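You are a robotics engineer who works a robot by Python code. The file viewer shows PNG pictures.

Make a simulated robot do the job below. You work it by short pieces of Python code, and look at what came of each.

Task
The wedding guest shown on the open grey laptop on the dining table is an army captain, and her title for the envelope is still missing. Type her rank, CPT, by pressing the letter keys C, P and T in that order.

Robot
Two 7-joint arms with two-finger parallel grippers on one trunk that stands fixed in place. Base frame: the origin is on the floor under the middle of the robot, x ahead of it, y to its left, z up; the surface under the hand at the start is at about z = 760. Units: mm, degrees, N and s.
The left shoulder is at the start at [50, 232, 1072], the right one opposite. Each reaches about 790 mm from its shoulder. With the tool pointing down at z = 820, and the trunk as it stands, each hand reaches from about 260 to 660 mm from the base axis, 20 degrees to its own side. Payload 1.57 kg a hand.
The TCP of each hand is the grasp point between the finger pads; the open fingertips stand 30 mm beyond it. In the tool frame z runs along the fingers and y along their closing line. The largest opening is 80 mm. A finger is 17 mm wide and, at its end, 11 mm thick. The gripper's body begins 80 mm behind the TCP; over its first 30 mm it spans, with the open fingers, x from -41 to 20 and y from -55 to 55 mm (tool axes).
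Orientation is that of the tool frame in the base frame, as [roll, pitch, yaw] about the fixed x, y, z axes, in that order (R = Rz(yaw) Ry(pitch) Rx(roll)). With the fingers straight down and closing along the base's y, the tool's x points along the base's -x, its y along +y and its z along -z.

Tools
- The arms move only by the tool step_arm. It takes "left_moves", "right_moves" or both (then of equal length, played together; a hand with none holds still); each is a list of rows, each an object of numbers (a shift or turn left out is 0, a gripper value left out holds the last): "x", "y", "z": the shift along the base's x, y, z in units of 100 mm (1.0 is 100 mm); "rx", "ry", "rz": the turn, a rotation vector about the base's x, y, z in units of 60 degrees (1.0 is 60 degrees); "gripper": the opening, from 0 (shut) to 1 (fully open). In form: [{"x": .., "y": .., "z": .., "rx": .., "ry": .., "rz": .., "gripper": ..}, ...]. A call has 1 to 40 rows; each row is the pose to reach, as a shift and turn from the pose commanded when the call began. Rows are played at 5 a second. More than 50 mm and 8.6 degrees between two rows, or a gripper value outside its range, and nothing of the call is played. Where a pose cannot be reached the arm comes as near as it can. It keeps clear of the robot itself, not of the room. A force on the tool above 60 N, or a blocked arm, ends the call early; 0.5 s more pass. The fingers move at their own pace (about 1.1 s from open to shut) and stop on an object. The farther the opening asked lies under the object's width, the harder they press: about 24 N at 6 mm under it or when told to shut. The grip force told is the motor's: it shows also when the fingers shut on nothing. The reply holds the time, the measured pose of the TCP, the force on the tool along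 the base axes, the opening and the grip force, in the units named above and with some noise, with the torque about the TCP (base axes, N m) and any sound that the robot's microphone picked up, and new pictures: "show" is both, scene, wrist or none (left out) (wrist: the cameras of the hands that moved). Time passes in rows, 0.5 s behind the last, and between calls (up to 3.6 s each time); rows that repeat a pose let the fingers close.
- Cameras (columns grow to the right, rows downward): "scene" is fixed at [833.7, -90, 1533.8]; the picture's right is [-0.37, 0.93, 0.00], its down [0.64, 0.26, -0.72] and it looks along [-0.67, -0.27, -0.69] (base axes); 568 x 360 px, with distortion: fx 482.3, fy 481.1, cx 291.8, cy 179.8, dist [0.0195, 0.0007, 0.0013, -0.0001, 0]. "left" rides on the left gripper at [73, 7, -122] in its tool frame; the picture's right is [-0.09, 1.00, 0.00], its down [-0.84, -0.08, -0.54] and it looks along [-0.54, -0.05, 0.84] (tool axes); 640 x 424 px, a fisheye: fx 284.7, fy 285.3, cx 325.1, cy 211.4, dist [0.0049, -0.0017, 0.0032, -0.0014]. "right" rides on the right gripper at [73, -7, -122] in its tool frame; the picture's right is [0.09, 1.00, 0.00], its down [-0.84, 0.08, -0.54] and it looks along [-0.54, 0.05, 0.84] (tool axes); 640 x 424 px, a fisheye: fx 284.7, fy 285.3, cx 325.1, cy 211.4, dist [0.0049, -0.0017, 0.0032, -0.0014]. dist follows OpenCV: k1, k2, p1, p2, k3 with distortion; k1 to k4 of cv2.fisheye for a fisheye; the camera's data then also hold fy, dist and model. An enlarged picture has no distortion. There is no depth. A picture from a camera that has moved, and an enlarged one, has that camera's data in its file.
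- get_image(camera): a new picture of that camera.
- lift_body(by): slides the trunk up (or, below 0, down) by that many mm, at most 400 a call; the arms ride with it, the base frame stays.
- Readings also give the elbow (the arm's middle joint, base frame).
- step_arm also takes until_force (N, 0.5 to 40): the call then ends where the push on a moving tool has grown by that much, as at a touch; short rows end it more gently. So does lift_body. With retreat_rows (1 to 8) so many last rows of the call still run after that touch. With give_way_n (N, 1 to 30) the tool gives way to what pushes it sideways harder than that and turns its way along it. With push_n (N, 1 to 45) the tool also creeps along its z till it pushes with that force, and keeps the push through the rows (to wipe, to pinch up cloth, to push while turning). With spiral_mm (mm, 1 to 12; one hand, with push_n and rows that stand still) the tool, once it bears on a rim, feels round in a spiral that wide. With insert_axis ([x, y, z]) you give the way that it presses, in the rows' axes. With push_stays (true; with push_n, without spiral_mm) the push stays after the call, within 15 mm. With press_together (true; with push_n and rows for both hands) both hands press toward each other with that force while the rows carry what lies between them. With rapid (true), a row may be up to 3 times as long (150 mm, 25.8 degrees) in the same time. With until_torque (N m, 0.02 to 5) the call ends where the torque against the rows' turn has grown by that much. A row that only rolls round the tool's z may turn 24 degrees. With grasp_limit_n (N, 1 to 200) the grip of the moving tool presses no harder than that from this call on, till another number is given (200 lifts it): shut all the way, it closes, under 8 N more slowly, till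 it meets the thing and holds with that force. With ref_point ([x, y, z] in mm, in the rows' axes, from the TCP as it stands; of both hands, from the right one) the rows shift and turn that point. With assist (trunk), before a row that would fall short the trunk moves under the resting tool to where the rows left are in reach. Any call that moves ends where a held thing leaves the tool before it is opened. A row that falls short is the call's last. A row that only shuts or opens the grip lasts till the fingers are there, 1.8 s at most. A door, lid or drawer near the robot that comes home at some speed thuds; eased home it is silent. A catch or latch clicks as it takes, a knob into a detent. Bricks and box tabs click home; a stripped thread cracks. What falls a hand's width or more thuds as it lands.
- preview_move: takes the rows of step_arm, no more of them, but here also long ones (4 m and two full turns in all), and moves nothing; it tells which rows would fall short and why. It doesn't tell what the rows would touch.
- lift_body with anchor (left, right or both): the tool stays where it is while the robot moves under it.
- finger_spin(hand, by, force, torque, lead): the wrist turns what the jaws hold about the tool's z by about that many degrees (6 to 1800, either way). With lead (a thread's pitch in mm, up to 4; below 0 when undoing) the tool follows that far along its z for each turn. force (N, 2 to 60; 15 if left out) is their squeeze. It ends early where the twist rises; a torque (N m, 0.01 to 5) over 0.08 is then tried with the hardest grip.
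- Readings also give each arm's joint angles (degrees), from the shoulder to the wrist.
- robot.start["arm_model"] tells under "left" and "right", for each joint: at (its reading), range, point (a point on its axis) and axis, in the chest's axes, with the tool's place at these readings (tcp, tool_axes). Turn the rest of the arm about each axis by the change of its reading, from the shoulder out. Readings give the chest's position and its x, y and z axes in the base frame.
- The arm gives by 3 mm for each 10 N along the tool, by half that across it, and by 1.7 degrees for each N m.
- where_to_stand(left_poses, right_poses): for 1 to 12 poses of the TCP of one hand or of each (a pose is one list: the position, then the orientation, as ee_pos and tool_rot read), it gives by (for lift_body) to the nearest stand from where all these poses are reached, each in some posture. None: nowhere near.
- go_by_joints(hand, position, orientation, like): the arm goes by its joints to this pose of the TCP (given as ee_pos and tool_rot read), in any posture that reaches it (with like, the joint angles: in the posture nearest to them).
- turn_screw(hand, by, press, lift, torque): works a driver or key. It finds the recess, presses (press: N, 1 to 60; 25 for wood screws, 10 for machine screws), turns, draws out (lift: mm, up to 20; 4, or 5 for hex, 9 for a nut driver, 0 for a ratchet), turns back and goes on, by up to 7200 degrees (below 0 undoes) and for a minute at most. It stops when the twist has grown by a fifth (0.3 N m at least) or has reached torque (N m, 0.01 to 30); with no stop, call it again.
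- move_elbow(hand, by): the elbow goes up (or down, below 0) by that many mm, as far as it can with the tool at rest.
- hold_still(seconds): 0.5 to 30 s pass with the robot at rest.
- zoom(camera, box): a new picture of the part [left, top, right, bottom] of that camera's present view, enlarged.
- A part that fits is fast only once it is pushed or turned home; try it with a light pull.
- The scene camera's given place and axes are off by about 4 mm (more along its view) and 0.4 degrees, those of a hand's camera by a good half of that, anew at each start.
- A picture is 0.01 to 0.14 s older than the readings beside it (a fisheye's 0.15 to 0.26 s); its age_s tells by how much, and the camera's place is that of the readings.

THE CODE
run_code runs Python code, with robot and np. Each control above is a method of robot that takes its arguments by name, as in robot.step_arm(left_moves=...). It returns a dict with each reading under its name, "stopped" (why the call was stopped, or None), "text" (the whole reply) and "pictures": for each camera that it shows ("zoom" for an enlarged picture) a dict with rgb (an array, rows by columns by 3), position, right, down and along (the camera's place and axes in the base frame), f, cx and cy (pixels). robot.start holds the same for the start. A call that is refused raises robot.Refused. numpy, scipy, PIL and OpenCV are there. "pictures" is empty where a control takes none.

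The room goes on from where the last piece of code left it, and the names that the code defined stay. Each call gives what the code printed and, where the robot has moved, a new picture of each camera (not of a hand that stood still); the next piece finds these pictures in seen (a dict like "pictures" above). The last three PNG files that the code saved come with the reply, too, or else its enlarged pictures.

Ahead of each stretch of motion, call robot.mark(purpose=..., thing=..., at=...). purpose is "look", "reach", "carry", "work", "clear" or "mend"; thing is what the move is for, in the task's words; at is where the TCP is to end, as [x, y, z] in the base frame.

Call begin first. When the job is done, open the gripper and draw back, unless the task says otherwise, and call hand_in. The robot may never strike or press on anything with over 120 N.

Request:
begin()

```text
The code runs in /workdir/runs/start0.
t: 0.0
left_ee_pos: [411.3, -20.7, 1076.5]
left_tool_rot: [179.9, 0.0, -179.9]
left_ft_force: [0.5, -0.7, -1.2]
left_wrist_torque: [0.0, 0.02, -0.01]
left_width: 80.0
left_gripper_force: 0.0
left_joint angles: [113.2, 4.0, -78.9, 72.9, -70.6, 108.0, -105.5]
left_elbow: [320.4, 234.4, 1194.3]
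right_ee_pos: [162.4, -569.6, 1022.7]
right_tool_rot: [-179.8, 0.1, -180.0]
right_ft_force: [-0.4, 0.0, -0.1]
right_wrist_torque: [0.0, 0.0, 0.03]
right_width: 79.9
right_gripper_force: 0.1
right_joint angles: [104.8, 18.1, 65.2, 103.7, 71.1, 105.4, 52.6]
right_elbow: [312.5, -340.1, 1147.7]
trunk travel left (down, up): [-241.0, 202.0]
chest position: [-0.7, -0.4, 1073.0]
chest axes: [[1.0, 0.0, 0.0], [0.0, 1.0, 0.0], [0.0, 0.0, 1.0]]
at 0 s; pictures: scene, right, left
```

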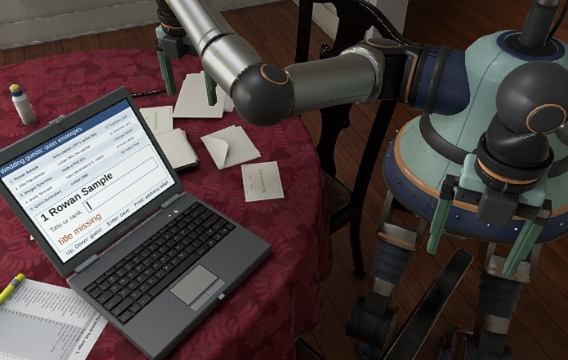

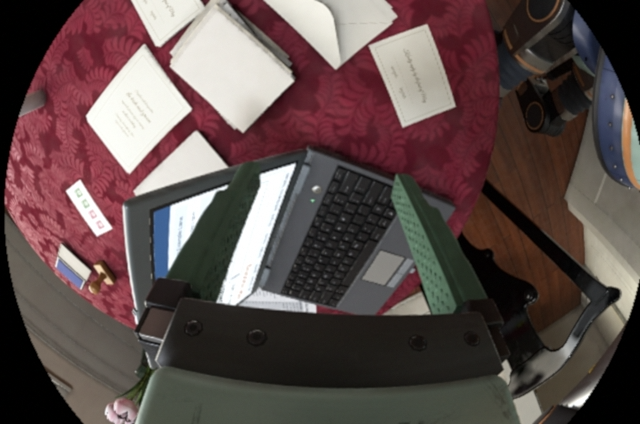

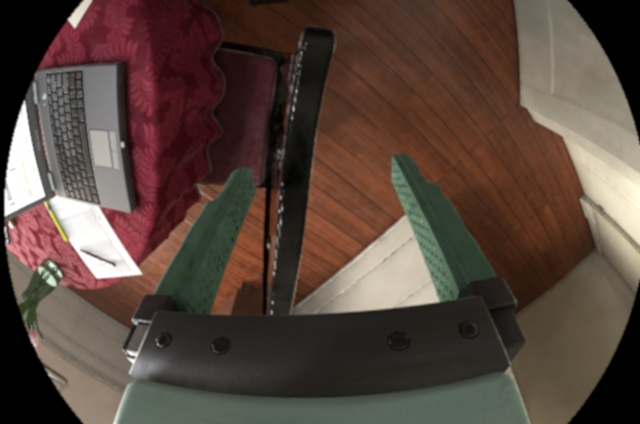

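```python
from PIL import Image
import cv2
print(robot.start.keys())
for k,p in robot.start['pictures'].items():
    print(k,{a:(b if a!='rgb' else b.shape) for a,b in p.items()})
z1=robot.zoom(camera='scene',box=[60,170,280,350])
z2=robot.zoom(camera='scene',box=[0,80,200,280])
z3=robot.zoom(camera='right',box=[260,140,440,320])
for n,z in (('a',z1),('b',z2),('c',z3)):
    p=z['pictures']['zoom']; print({a:(b if a!='rgb' else b.shape) for a,b in p.items()})
    Image.fromarray(p['rgb']).save(n+'.png')
print(robot.start['arm_model'])
```

```text
dict_keys(['stopped', 'text', 't', 'left_ee_pos', 'left_tool_rot', 'left_ft_force', 'left_wrist_torque', 'left_width', 'left_gripper_force', 'left_joint angles', 'left_elbow', 'right_ee_pos', 'right_tool_rot', 'right_ft_force', 'right_wrist_torque', 'right_width', 'right_gripper_force', 'right_joint angles', 'right_elbow', 'trunk travel left (down, up)', 'chest position', 'chest axes', 'pictures', 'arm_model'])
scene {'position': array([ 833.7,  -90. , 1533.8]), 'right': array([-0.3732,  0.9277,  0.    ]), 'down': array([ 0.6442,  0.2592, -0.7196]), 'along': array([-0.6676, -0.2686, -0.6944]), 'f': 482.3, 'cx': 291.8, 'cy': 179.8, 'fy': 481.1, 'dist': array([ 0.0195,  0.0007,  0.0013, -0.0001,  0.    ]), 'model': 'radial', 'age_s': 0.102, 'rgb': (360, 568, 3)}
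right {'position': array([  89.7, -574.9, 1143.8]), 'right': array([-0.0921,  0.9957, -0.0011]), 'down': array([0.836 , 0.078 , 0.5432]), 'along': array([ 0.5409,  0.0491, -0.8397]), 'f': 284.7, 'cx': 325.1, 'cy': 211.4, 'fy': 285.3, 'dist': array([ 0.0049, -0.0017,  0.0032, -0.0014]), 'model': 'fisheye', 'age_s': 0.186, 'rgb': (424, 640, 3)}
left {'position': array([ 338.8,  -14.3, 1197.3]), 'right': array([ 0.0891,  0.996 , -0.0015]), 'down': array([ 0.8371, -0.0741,  0.542 ]), 'along': array([ 0.5397, -0.0497, -0.8404]), 'f': 284.7, 'cx': 325.1, 'cy': 211.4, 'fy': 285.3, 'dist': array([ 0.0049, -0.0017,  0.0032, -0.0014]), 'model': 'fisheye', 'age_s': 0.241, 'rgb': (424, 640, 3)}
{'position': array([ 833.7,  -90. , 1533.8]), 'right': array([-0.3732,  0.9277,  0.    ]), 'down': array([ 0.6442,  0.2592, -0.7196]), 'along': array([-0.6676, -0.2686, -0.6944]), 'f': 957.9, 'cx': 524.7, 'cy': 19.7, 'age_s': 0.102, 'rgb': (357, 568, 3)}
{'position': array([ 833.7,  -90. , 1533.8]), 'right': array([-0.3732,  0.9277,  0.    ]), 'down': array([ 0.6442,  0.2592, -0.7196]), 'along': array([-0.6676, -0.2686, -0.6944]), 'f': 861.1, 'cx': 518.0, 'cy': 178.4, 'age_s': 0.102, 'rgb': (357, 568, 3)}
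{'position': array([  89.7, -574.9, 1143.8]), 'right': array([-0.0921,  0.9957, -0.0011]), 'down': array([0.836 , 0.078 , 0.5432]), 'along': array([ 0.5409,  0.0491, -0.8397]), 'f': 920.7, 'cx': 225.5, 'cy': 249.1, 'age_s': 0.186, 'rgb': (640, 640, 3)}
{'left': {'at': [113.16, 3.96, -78.89, 72.94, -70.64, 108.01, -105.51], 'range': [[-66.0, 170.0], [-23.0, 147.0], [-147.0, 147.0], [2.0, 144.0], [-164.0, 164.0], [-115.0, 115.0], [-172.0, 172.0]], 'point': [[50.0, 167.7, 0.0], [50.0, 232.1, 0.0], [131.0, 238.2, 34.7], [319.9, 232.9, 119.6], [360.8, 156.4, 154.2], [410.5, -21.0, 214.3], [410.5, -21.1, 159.3]], 'axis': [[0.0, -1.0, 0.0], [-0.3933, 0.0, 0.9194], [-0.9172, -0.0691, -0.3923], [0.3982, -0.1922, -0.897], [-0.2562, 0.9156, -0.3099], [0.963, 0.2695, 0.0001], [-0.0003, 0.0007, 1.0]], 'slides': [False, False, False, False, False, False, False], 'tcp': [410.5, -21.2, 4.3], 'tool_axes': [[-1.0, -0.0021, -0.0003], [-0.0021, 1.0, -0.0007], [0.0003, -0.0007, -1.0]]}, 'right': {'at': [104.78, 18.11, 65.24, 103.68, 71.12, 105.4, 52.56], 'range': [[-66.0, 170.0], [-23.0, 147.0], [-147.0, 147.0], [2.0, 144.0], [-164.0, 164.0], [-115.0, 115.0], [-172.0, 172.0]], 'point': [[50.0, -167.7, 0.0], [50.0, -232.1, 0.0], [131.2, -259.5, 21.4], [313.1, -340.9, 78.0], [275.7, -420.8, 108.6], [162.1, -569.1, 160.2], [162.1, -569.2, 105.2]], 'axis': [[0.0, -1.0, 0.0], [0.255, 0.0, -0.9669], [0.919, -0.3108, 0.2424], [0.1057, -0.3981, -0.9112], [-0.5862, -0.7652, 0.2662], [0.7942, -0.6076, 0.0024], [0.0015, -0.002, -1.0]], 'slides': [False, False, False, False, False, False, False], 'tcp': [162.4, -569.5, -49.8], 'tool_axes': [[-1.0, -0.0004, -0.0015], [-0.0004, 1.0, -0.002], [0.0015, -0.002, -1.0]]}}
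at 0 s; pictures: a.png, b.png, c.png
```

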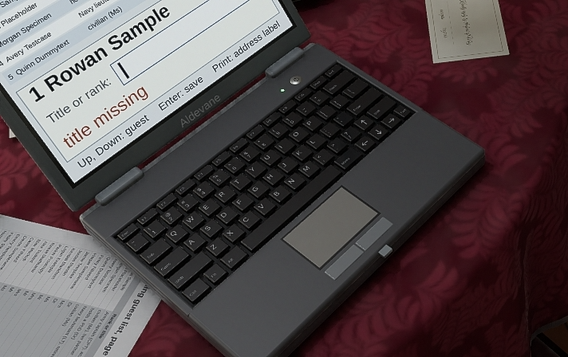

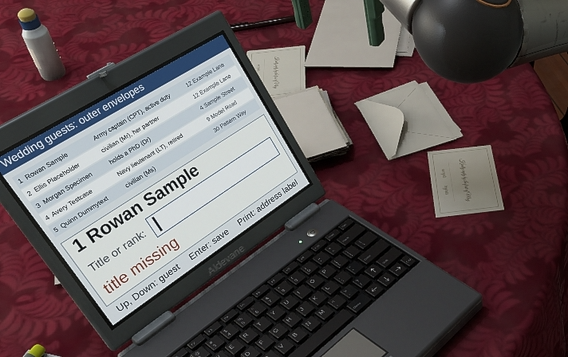

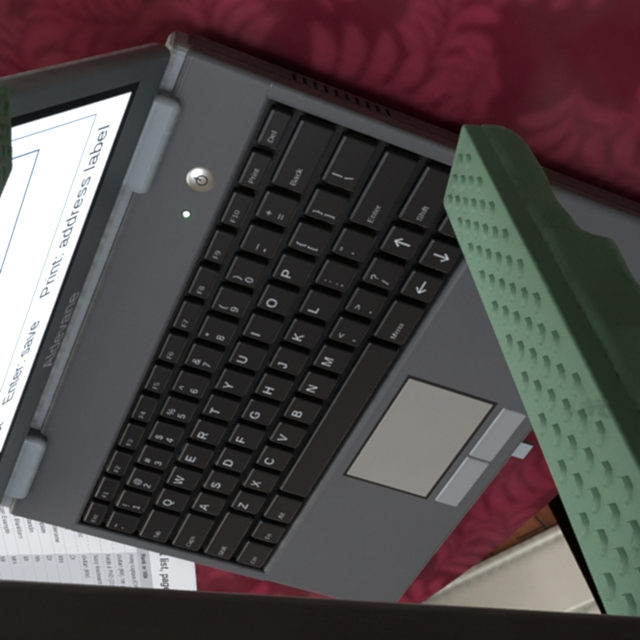

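```python
Z={}
def zm(name,cam,box,up=1):
    p=robot.zoom(camera=cam,box=box)['pictures']['zoom']; Z[name]=p
    im=Image.fromarray(p['rgb'])
    if up!=1: im=im.resize((im.width*up,im.height*up),Image.BICUBIC)
    im.save(name+'.png'); print(name,p['f'],p['cx'],p['cy'],p['rgb'].shape)
    return p
zm('s1','scene',[105,205,215,310],2)
zm('r1','right',[285,180,385,300],2)
zm('l1','left',[20,60,150,220],2)
```

```text
s1 1640.7 731.0 -85.5 (357, 568, 3)
r1 1461.2 265.4 163.8 (640, 640, 3)
l1 291.5 625.0 625.0 (640, 640, 3)
at 0 s; pictures: s1.png, r1.png, l1.png
```

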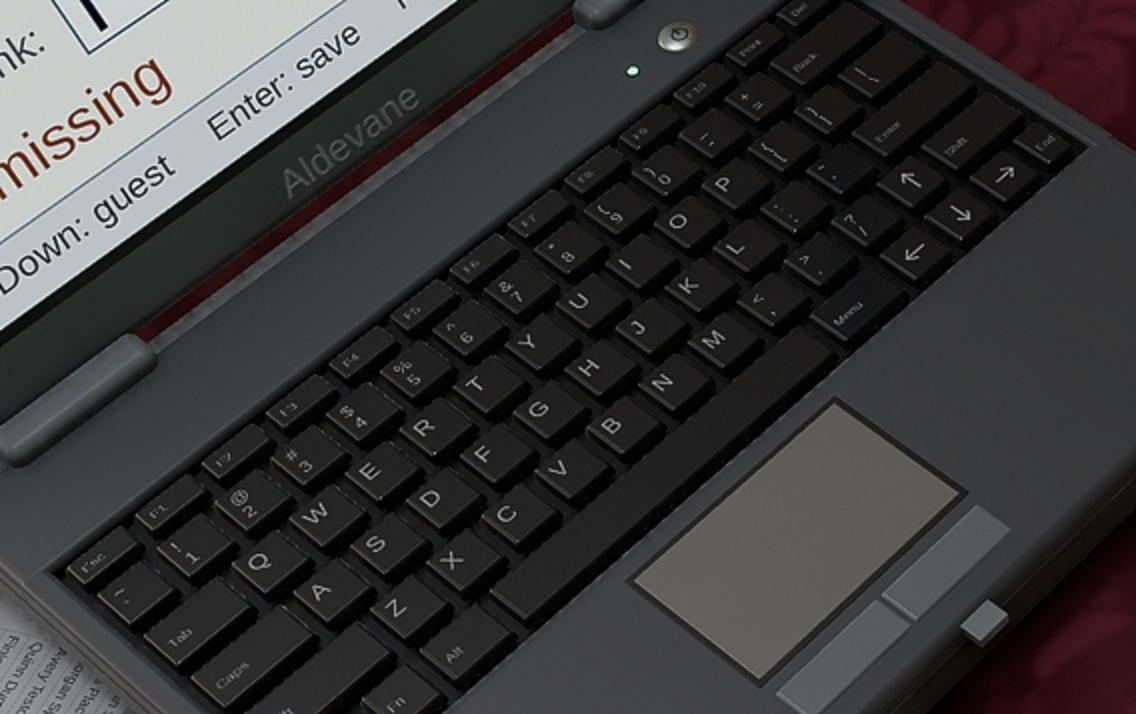

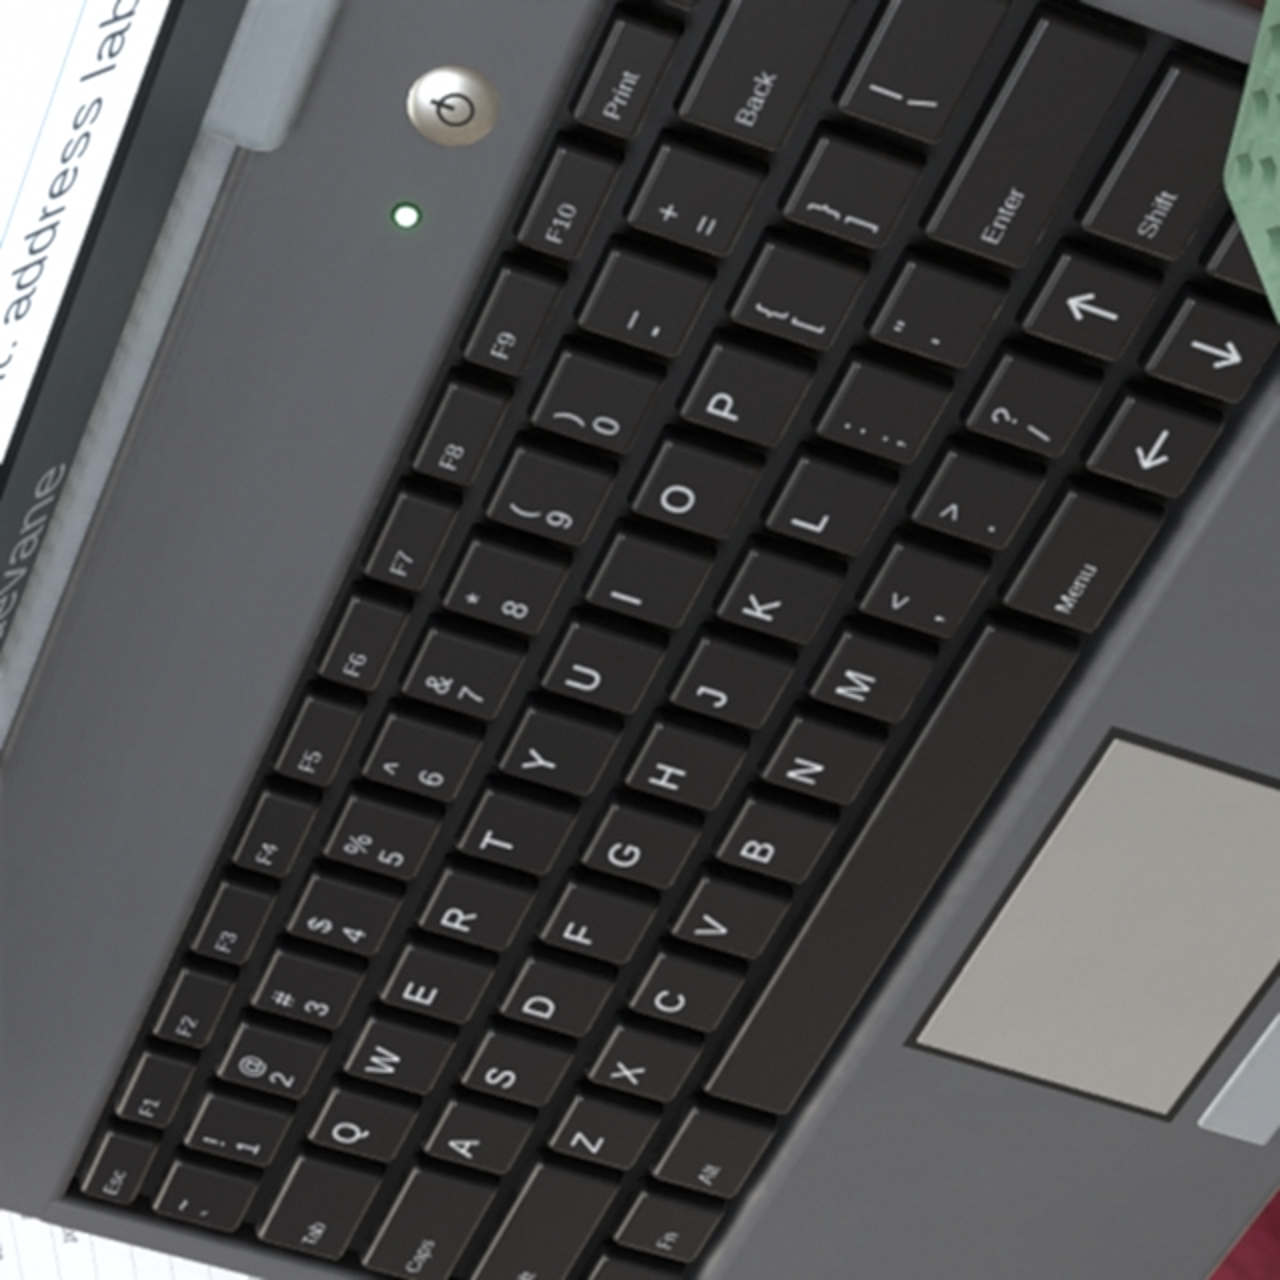

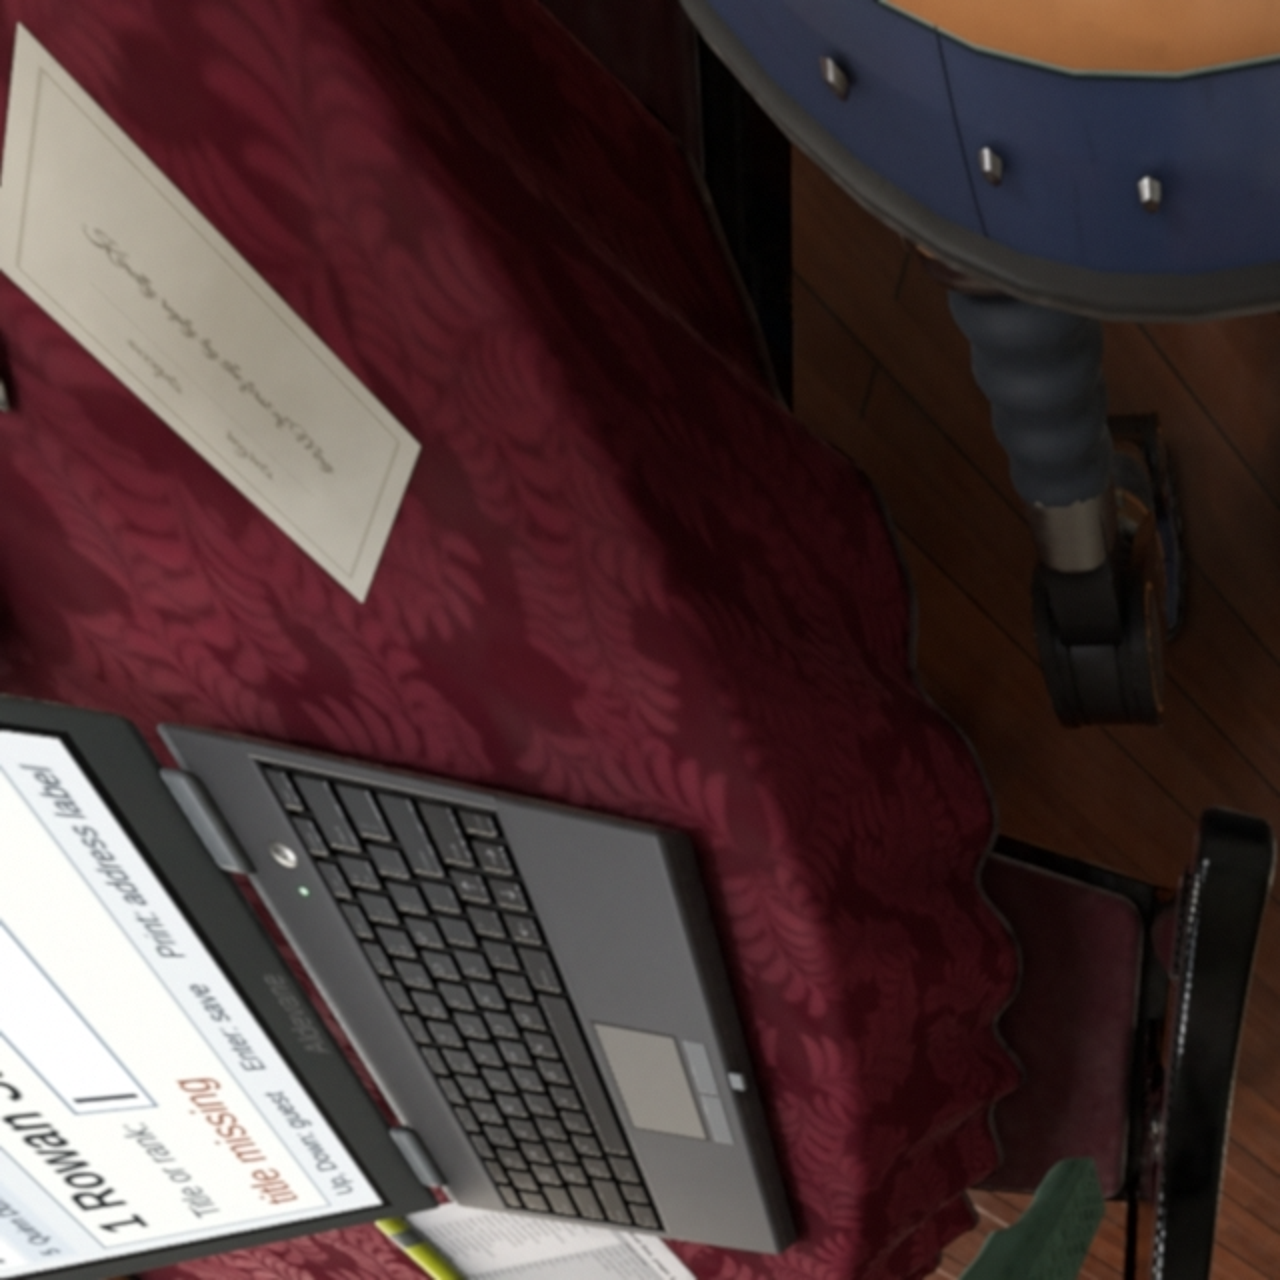

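```python
def ray(p,u,v,up=1):
    u=(u+0.5)/up-0.5; v=(v+0.5)/up-0.5
    if p.get('model')=='fisheye':
        K=np.array([[p['f'],0,p['cx']],[0,p['fy'],p['cy']],[0,0,1]])
        x,y=cv2.fisheye.undistortPoints(np.array([[[u,v]]],float),K,np.array(p['dist']))[0,0]
    elif p.get('model')=='radial':
        K=np.array([[p['f'],0,p['cx']],[0,p['fy'],p['cy']],[0,0,1]])
        x,y=cv2.undistortPoints(np.array([[[u,v]]],float),K,np.array(p['dist']))[0,0]
    else:
        x=(u-p['cx'])/p['f']; y=(v-p['cy'])/p['f']
    d=p['right']*x+p['down']*y+p['along']
    return np.array(p['position'],float),d/np.linalg.norm(d)
def tri(rs):
    A=np.zeros((3,3));b=np.zeros(3)
    for o,d in rs:
        M=np.eye(3)-np.outer(d,d);A+=M;b+=M@o
    X=np.linalg.solve(A,b)
    return X,[round(float(np.linalg.norm(np.cross(X-o,d))),2) for o,d in rs]
np.set_printoptions(precision=2,suppress=True)
S={'Q':(259,562),'W':(316,514),'E':(371,471),'R':(425,427),'T':(477,384),'Y':(529,341),'U':(579,302),'I':(626,264),'O':(677,221),'P':(724,184),'A':(320,591),'Z':(396,607),'X':(451,560),'C':(506,514),'V':(559,469),'B':(612,426),'N':(662,383),'M':(713,340),'G':(538,409),'led':(633,71),'tp1':(835,397),'tp2':(625,581),'tp3':(762,686)}
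Rr={'Q':(347,1132),'W':(381,1060),'E':(420,992),'R':(458,918),'T':(496,841),'Y':(539,759),'U':(583,677),'I':(626,597),'O':(677,498),'P':(723,406),'A':(463,1146),'Z':(587,1140),'X':(627,1072),'C':(669,1000),'V':(711,925),'B':(758,850),'N':(805,770),'M':(856,684),'G':(624,853),'led':(406,215),'tp1':(1113,727),'tp2':(904,1047),'tp3':(1170,1122)}
L={'led':(304,891),'tp1':(593,1022),'tp2':(630,1130),'tp3':(706,1140)}
P3={}
for k in S:
    rs=[ray(Z['s1'],*S[k],2),ray(Z['r1'],*Rr[k],2)]
    X,e=tri(rs);P3[k]=X;print(k,X,e)
    if k in L:
        print('   3:',*tri(rs+[ray(Z['l1'],*L[k],2)]),' rl:',*tri([rs[1],ray(Z['l1'],*L[k],2)]))
print(np.linalg.norm(P3['P']-P3['Q'])/9)
zm('s2','scene',[0,70,150,200],2)
zm('r2','right',[110,130,330,330],2)
zm('r3','right',[380,160,460,260],2)
```

```text
Q [ 494.55 -571.67  784.7 ] [0.96, 0.96]
W [ 476.07 -566.86  784.45] [1.01, 1.01]
E [ 458.85 -561.29  784.49] [1.06, 1.06]
R [ 440.98 -556.17  784.39] [1.07, 1.07]
T [ 423.15 -551.29  784.23] [1.08, 1.08]
Y [ 404.9  -546.04  784.15] [1.29, 1.29]
U [ 387.51 -540.72  783.78] [1.37, 1.37]
I [ 370.71 -535.68  783.93] [1.34, 1.34]
O [ 351.24 -530.27  783.82] [1.64, 1.64]
P [ 333.76 -525.25  783.54] [1.44, 1.44]
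A [ 496.02 -550.9   784.93] [1.05, 1.05]
Z [ 492.54 -529.15  784.93] [1.24, 1.24]
X [ 474.8  -524.03  784.87] [1.34, 1.34]
C [ 456.81 -518.78  784.65] [1.38, 1.38]
V [ 438.84 -513.77  784.35] [1.39, 1.39]
B [ 421.17 -508.15  784.35] [1.38, 1.38]
N [ 403.28 -503.03  784.25] [1.56, 1.56]
M [ 384.83 -497.61  784.08] [1.7, 1.7]
G [ 423.97 -530.24  784.35] [1.45, 1.45]
led [ 305.23 -574.69  783.22] [1.4, 1.4]
   3: [ 301.61 -575.41  787.27] [5.58, 1.95, 5.99]  rl: [ 297.55 -573.27  793.59] [0.64, 0.64]
tp1 [ 389.39 -455.38  784.65] [1.79, 1.79]
   3: [ 385.99 -456.99  786.92] [4.73, 2.18, 4.8]  rl: [ 382.02 -456.18  791.62] [0.41, 0.41]
tp2 [ 463.32 -476.99  785.64] [1.4, 1.4]
   3: [ 459.3  -479.06  788.51] [5.36, 2.35, 5.78]  rl: [ 453.91 -478.23  794.04] [0.22, 0.22]
tp3 [ 477.26 -427.07  785.79] [1.3, 1.3]
   3: [ 472.74 -429.5   787.89] [5.55, 2.41, 6.05]  rl: [ 467.13 -429.15  793.5 ] [0.7, 0.7]
18.59482760259754
s2 1325.1 797.1 302.0 (357, 568, 3)
r2 618.6 628.6 260.5 (640, 640, 3)
r3 1669.0 -275.8 328.9 (640, 640, 3)
at 0 s; pictures: s2.png, r2.png, r3.png
```

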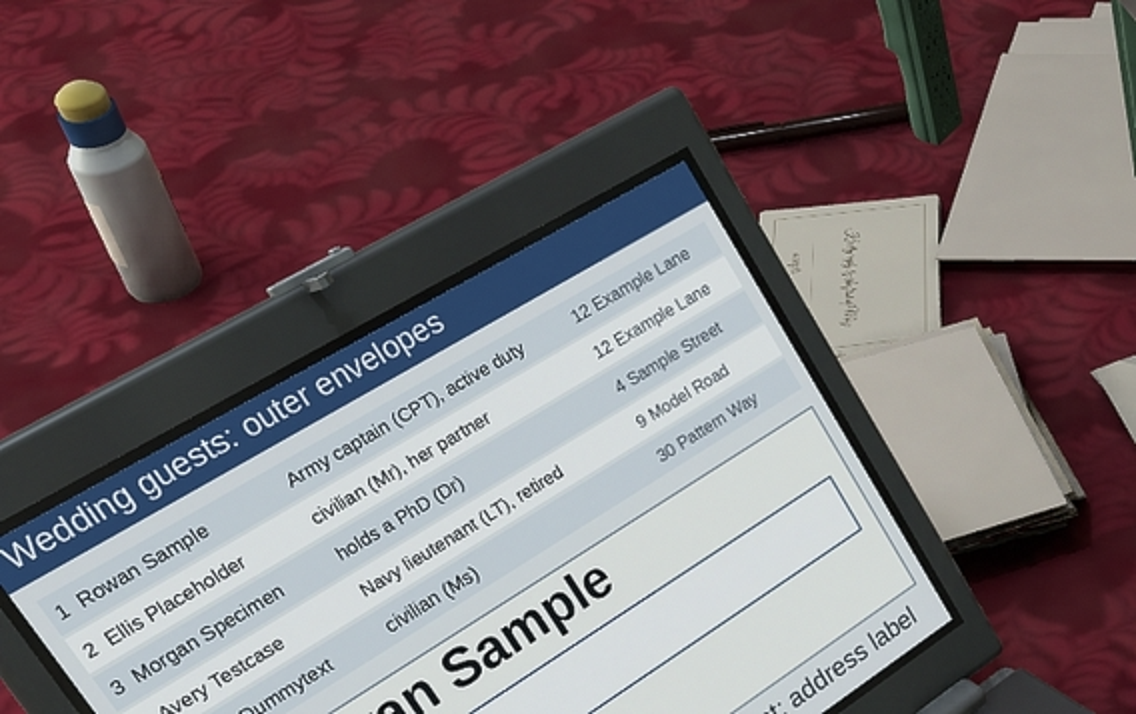

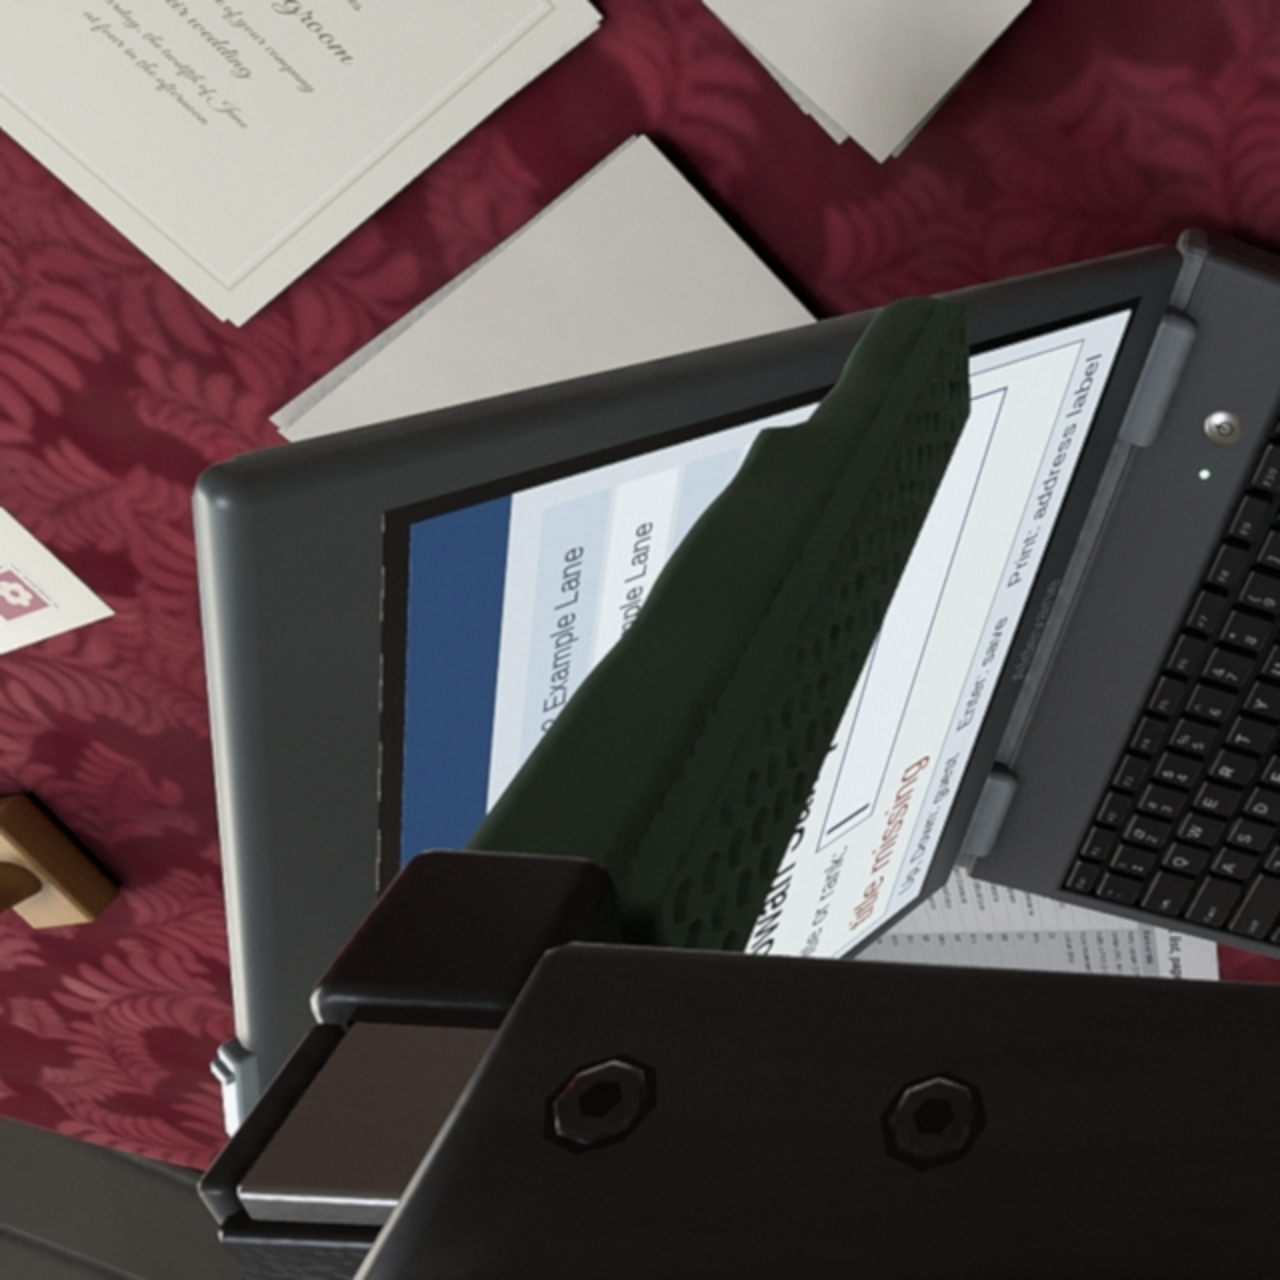

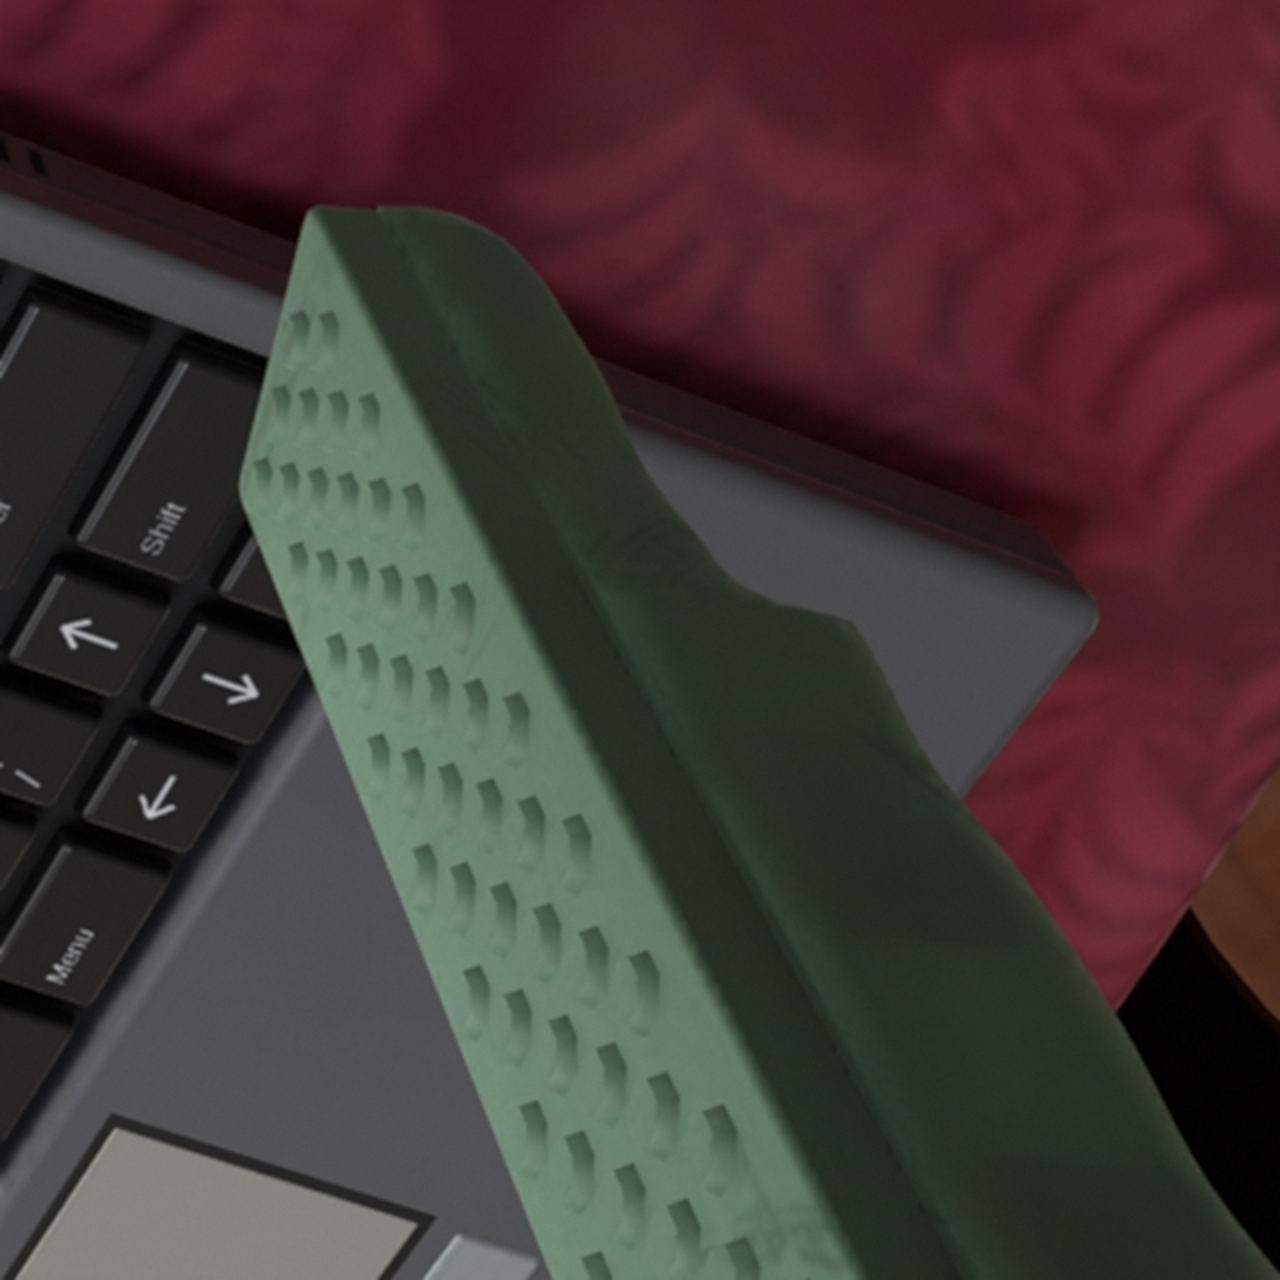

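```python
for n,a,b in (('scr TR',(685,160),(410,524)),('scr BR',(952,620),(1132,309)),('lid TR',(678,90),(212,490))):
    print(n,*tri([ray(Z['s2'],*a,2),ray(Z['r2'],*b,2)]))
zm('s3','scene',[415,180,545,290],2)
zm('s4','scene',[150,45,235,112],2)
zm('r4','right',[200,150,290,250],2)
from scipy.spatial.transform import Rotation as Rot
def RT(r): return Rot.from_euler('xyz',r,degrees=True).as_matrix()
R0=RT(robot.start['right_tool_rot']);p0=np.array(robot.start['right_ee_pos'])
def toolray(p,u,v,up,R,t):
    o,d=ray(p,u,v,up);return R.T@(o-t),R.T@d
for n,uv in (('tip near',(312,208)),('tip far',(240,492)),('edge near',(858,1278)),('edge far',(553,1278))):
    o,d=toolray(Z['r3'],*uv,2,R0,p0)
    print(n,o,o+d*(40-o[1])/d[1], o+d*(30-o[2])/d[2])
for uv in ((312,208),(380,208),(440,210),(500,240),(560,310),(630,440),(730,580),(850,620)):
    o,d=toolray(Z['r3'],*uv,2,R0,p0)
    print(uv,o+d*(8.5-o[0])/d[0])
```

```text
scr TR [ 208.33 -698.89  979.72] [0.03, 0.03]
scr BR [ 237.22 -599.93  807.43] [1.62, 1.62]
lid TR [ 191.59 -709.84  997.64] [0.93, 0.93]
s3 1565.4 -324.4 -0.1 (357, 568, 3)
s4 2566.7 811.5 718.6 (357, 568, 3)
r4 1687.0 827.2 394.6 (640, 640, 3)
tip near [  72.49   -5.72 -121.21] [10.95 40.   18.29] [ 5.79 43.84 30.  ]
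tip far [  72.49   -5.72 -121.21] [-4.07 40.   18.25] [-10.52  43.85  30.  ]
edge near [  72.49   -5.72 -121.21] [ 10.84  40.   -51.77] [-61.76  93.85  30.  ]
edge far [  72.49   -5.72 -121.21] [ -4.31  40.   -35.77] [-63.44  75.2   30.  ]
(312, 208) [ 8.5  41.82 23.85]
(380, 208) [ 8.5  45.28 24.52]
(440, 210) [ 8.5  48.3  24.88]
(500, 240) [ 8.5  50.45 21.99]
(560, 310) [ 8.5  51.29 14.86]
(630, 440) [ 8.5  50.8   2.64]
(730, 580) [ 8.5  51.39 -8.64]
(850, 620) [  8.5   55.39 -11.04]
at 0 s; pictures: s3.png, s4.png, r4.png
```

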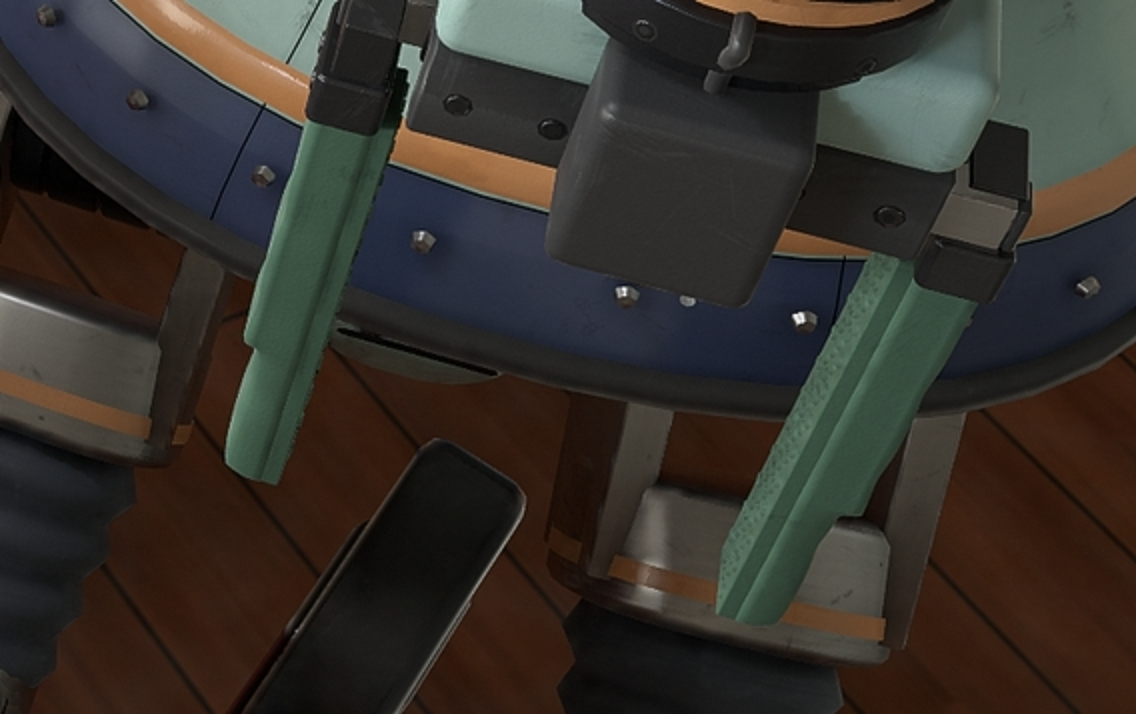

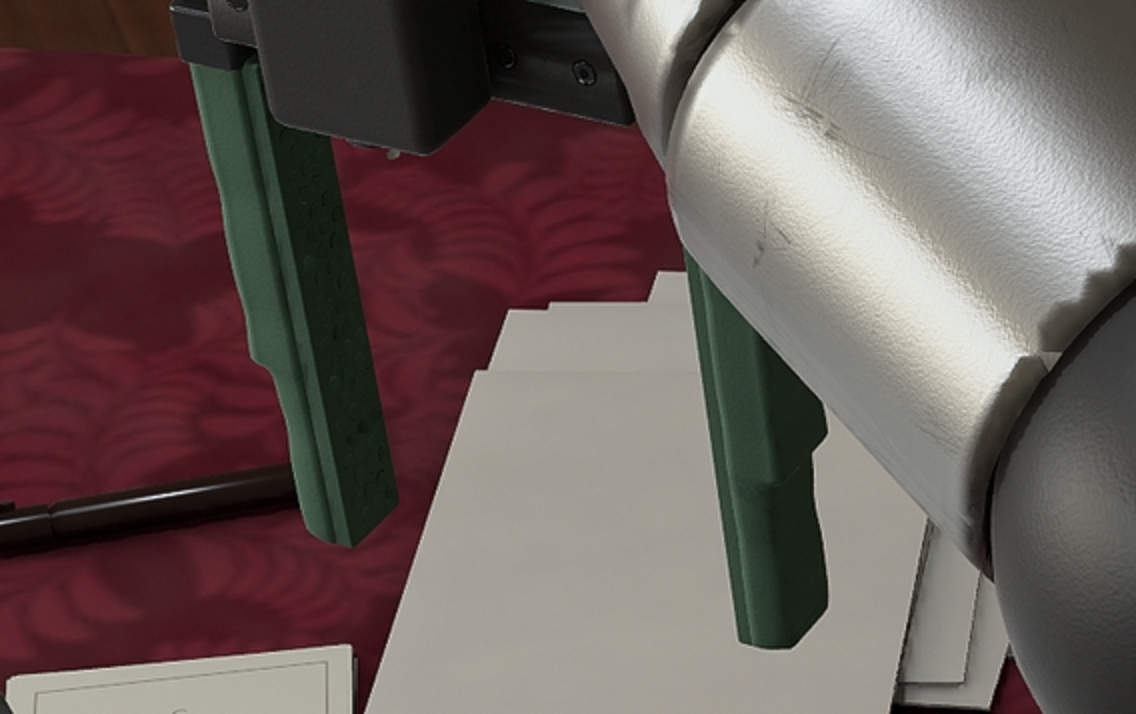

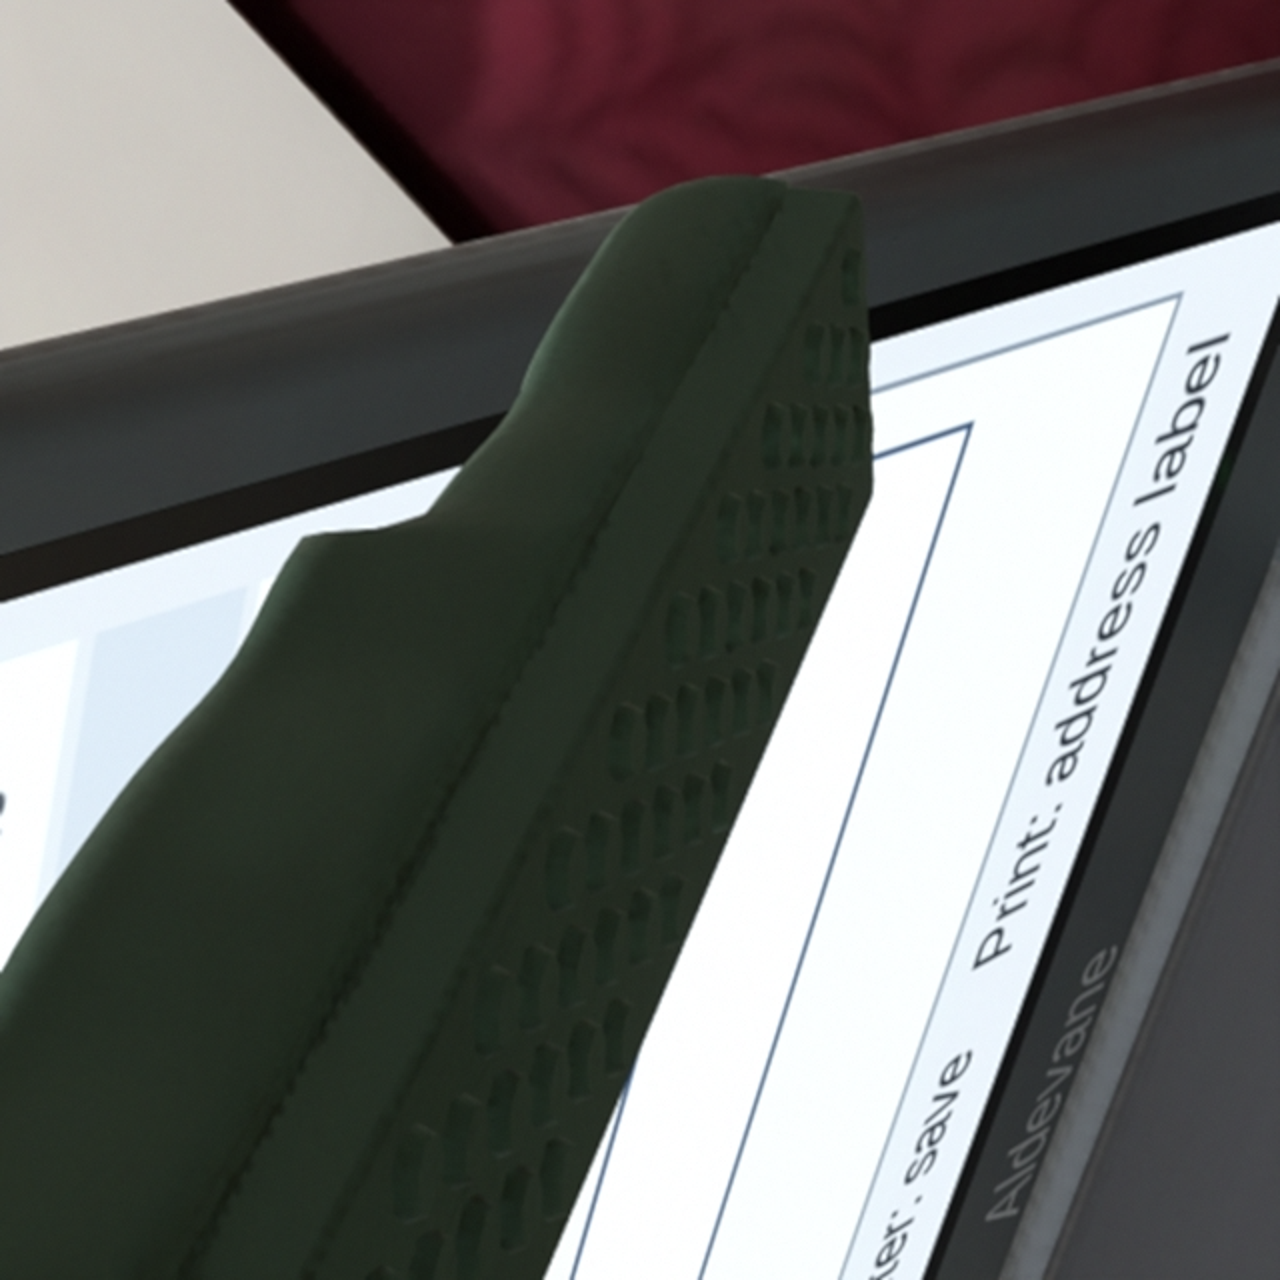

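```python
for n,a,b in (('near',(312,208),(860,194)),('far',(240,492),(873,492))):
    o,d1=toolray(Z['r3'],*a,2,R0,p0);o,d2=toolray(Z['r4'],*b,2,R0,p0)
    s,res,*_=np.linalg.lstsq(np.c_[d1,-d2],np.array([0,79.9,0]),rcond=None)
    print(n,o+s[0]*d1,o+s[1]*d2,res)
for k in ('r1','r2','r3','r4'): print(Z[k]['position'],Z[k]['right'],Z[k]['down'],Z[k]['along'])
print(R0.T@Z['r3']['right'],R0.T@Z['r3']['down'],R0.T@Z['r3']['along'])
# scene view of the right hand's tips
def proj(p,X,up=1):
    v=np.atleast_2d(X)-p['position'];x=v@p['right']/(v@p['along']);y=v@p['down']/(v@p['along'])
    return np.c_[(x*p['f']+p['cx']+.5)*up-.5,(y*p['f']+p['cy']+.5)*up-.5]
pts=np.array([[-8.5,-40,30],[8.5,-40,30],[-8.5,40,30],[8.5,40,30]])
print(proj(Z['s4'],pts@R0.T+p0,2))
RL=RT(robot.start['left_tool_rot']);pL=np.array(robot.start['left_ee_pos'])
print(proj(Z['s3'],pts@RL.T+pL,2))
for a,b,zz in (((353,547),(873,492),'r4'),((398,503),(860,194),'r4'),((739,642),(240,492),'r3')):
    X,e=tri([ray(Z['s4'],*a,2),ray(Z[zz],*b,2)]);print(R0.T@(X-p0),e)
```

```text
near [ 6.85 43.05 27.59] [  6.83 -36.85  27.58] [0.]
far [-9.26 43.1  27.7 ] [ -9.12 -36.8   27.77] [0.02]
[  89.7 -574.9 1143.8] [-0.09  1.   -0.  ] [0.84 0.08 0.54] [ 0.54  0.05 -0.84]
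[  89.7 -574.9 1143.8] [-0.09  1.   -0.  ] [0.84 0.08 0.54] [ 0.54  0.05 -0.84]
[  89.7 -574.9 1143.8] [-0.09  1.   -0.  ] [0.84 0.08 0.54] [ 0.54  0.05 -0.84]
[  89.7 -574.9 1143.8] [-0.09  1.   -0.  ] [0.84 0.08 0.54] [ 0.54  0.05 -0.84]
[ 0.09  1.   -0.  ] [-0.84  0.08 -0.54] [-0.54  0.05  0.84]
[[364.95 513.67]
 [413.32 466.61]
 [743.19 607.44]
 [788.11 558.19]]
[[289.09 473.59]
 [303.86 409.39]
 [720.75 600.86]
 [727.84 531.93]]
[-13.41 -39.19  34.5 ] [1.06, 1.06]
[  2.95 -39.5   34.96] [1.18, 1.18]
[-13.36  43.44  33.34] [1.81, 1.81]
at 0 s; pictures: none, as the robot has not moved
```

```python
from PIL import ImageDraw
eu=P3['P']-P3['Q'];eu[2]=0;eu/=np.linalg.norm(eu)   # along the rows, Q->P
ev=np.array([eu[1],-eu[0],0])                        # toward the typist
print(eu,ev)
O=P3['T'].copy()
def rectify(p,O,ur=(-70,120),vr=(-35,60),s=7):
    uu,vv=np.meshgrid(np.arange(ur[0],ur[1],1/s),np.arange(vr[0],vr[1],1/s))
    X=O+uu.reshape(-1,1)*eu+vv.reshape(-1,1)*ev
    q=proj(p,X).astype(np.float32)
    im=cv2.remap(p['rgb'],q[:,0].reshape(uu.shape),q[:,1].reshape(uu.shape),cv2.INTER_CUBIC)
    return im
def show(im,name,ur=(-70,120),vr=(-35,60),s=7,marks=(),g=0.55):
    I=Image.fromarray((255*(im/255.)**g).astype(np.uint8));d=ImageDraw.Draw(I)
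    for u in range(int(np.ceil(ur[0]/10)*10),ur[1],10):
        d.line([((u-ur[0])*s,0),((u-ur[0])*s,8)],fill='yellow');d.text(((u-ur[0])*s+2,8),str(u),fill='yellow')
    for v in range(int(np.ceil(vr[0]/10)*10),vr[1],10):
        d.line([(0,(v-vr[0])*s),(8,(v-vr[0])*s)],fill='yellow');d.text((10,(v-vr[0])*s),str(v),fill='yellow')
    for u,v in marks:
        x,y=(u-ur[0])*s,(v-vr[0])*s;d.line([(x-6,y),(x+6,y)],fill='red');d.line([(x,y-6),(x,y+6)],fill='red')
    I.save(name)
show(rectify(Z['r1'],O),'t1.png');show(rectify(Z['s1'],O),'t2.png')
# press orientation: tool x and y both dip by 19 deg
a=np.radians(19);dn=np.array([np.sin(a),np.sin(a),0]);dn[2]=np.sqrt(1-dn@dn)
Rflat=np.c_[eu,ev,[0,0,-1]];print(np.linalg.det(Rflat))
ax=np.cross(dn,[0,0,1]);Rp=Rflat@Rot.from_rotvec(ax/np.linalg.norm(ax)*np.arccos(dn[2])).as_matrix()
print(Rp,Rot.from_matrix(Rp).as_euler('xyz',degrees=True))
tipT=np.array([7.0,7.5,29.5])
def row(dp,rv=(0,0,0),g=None):
    r=dict(x=float(dp[0]/100),y=float(dp[1]/100),z=float(dp[2]/100),rx=float(rv[0]/60),ry=float(rv[1]/60),rz=float(rv[2]/60))
    if g is not None:r['gripper']=float(g)
    return r
rv=Rot.from_matrix(Rp@R0.T).as_rotvec(degrees=True);print(rv)
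rows=[]
for k in 'CPT':
    for h in (30,-3,30):
        rows.append(row(P3[k]+[0,0,h]-Rp@tipT-p0,rv))
print(robot.preview_move(right_moves=rows)['text'])
```

```text
[-0.96  0.28  0.  ] [0.28 0.96 0.  ]
1.0000000000000002
[[-0.92  0.32  0.22]
 [ 0.21  0.89 -0.4 ]
 [-0.33 -0.33 -0.89]] [-159.86   19.    167.3 ]
[-21.77 -16.46 -15.78]
every row is in reach
at 0 s; pictures: scene, t1.png, t2.png
```

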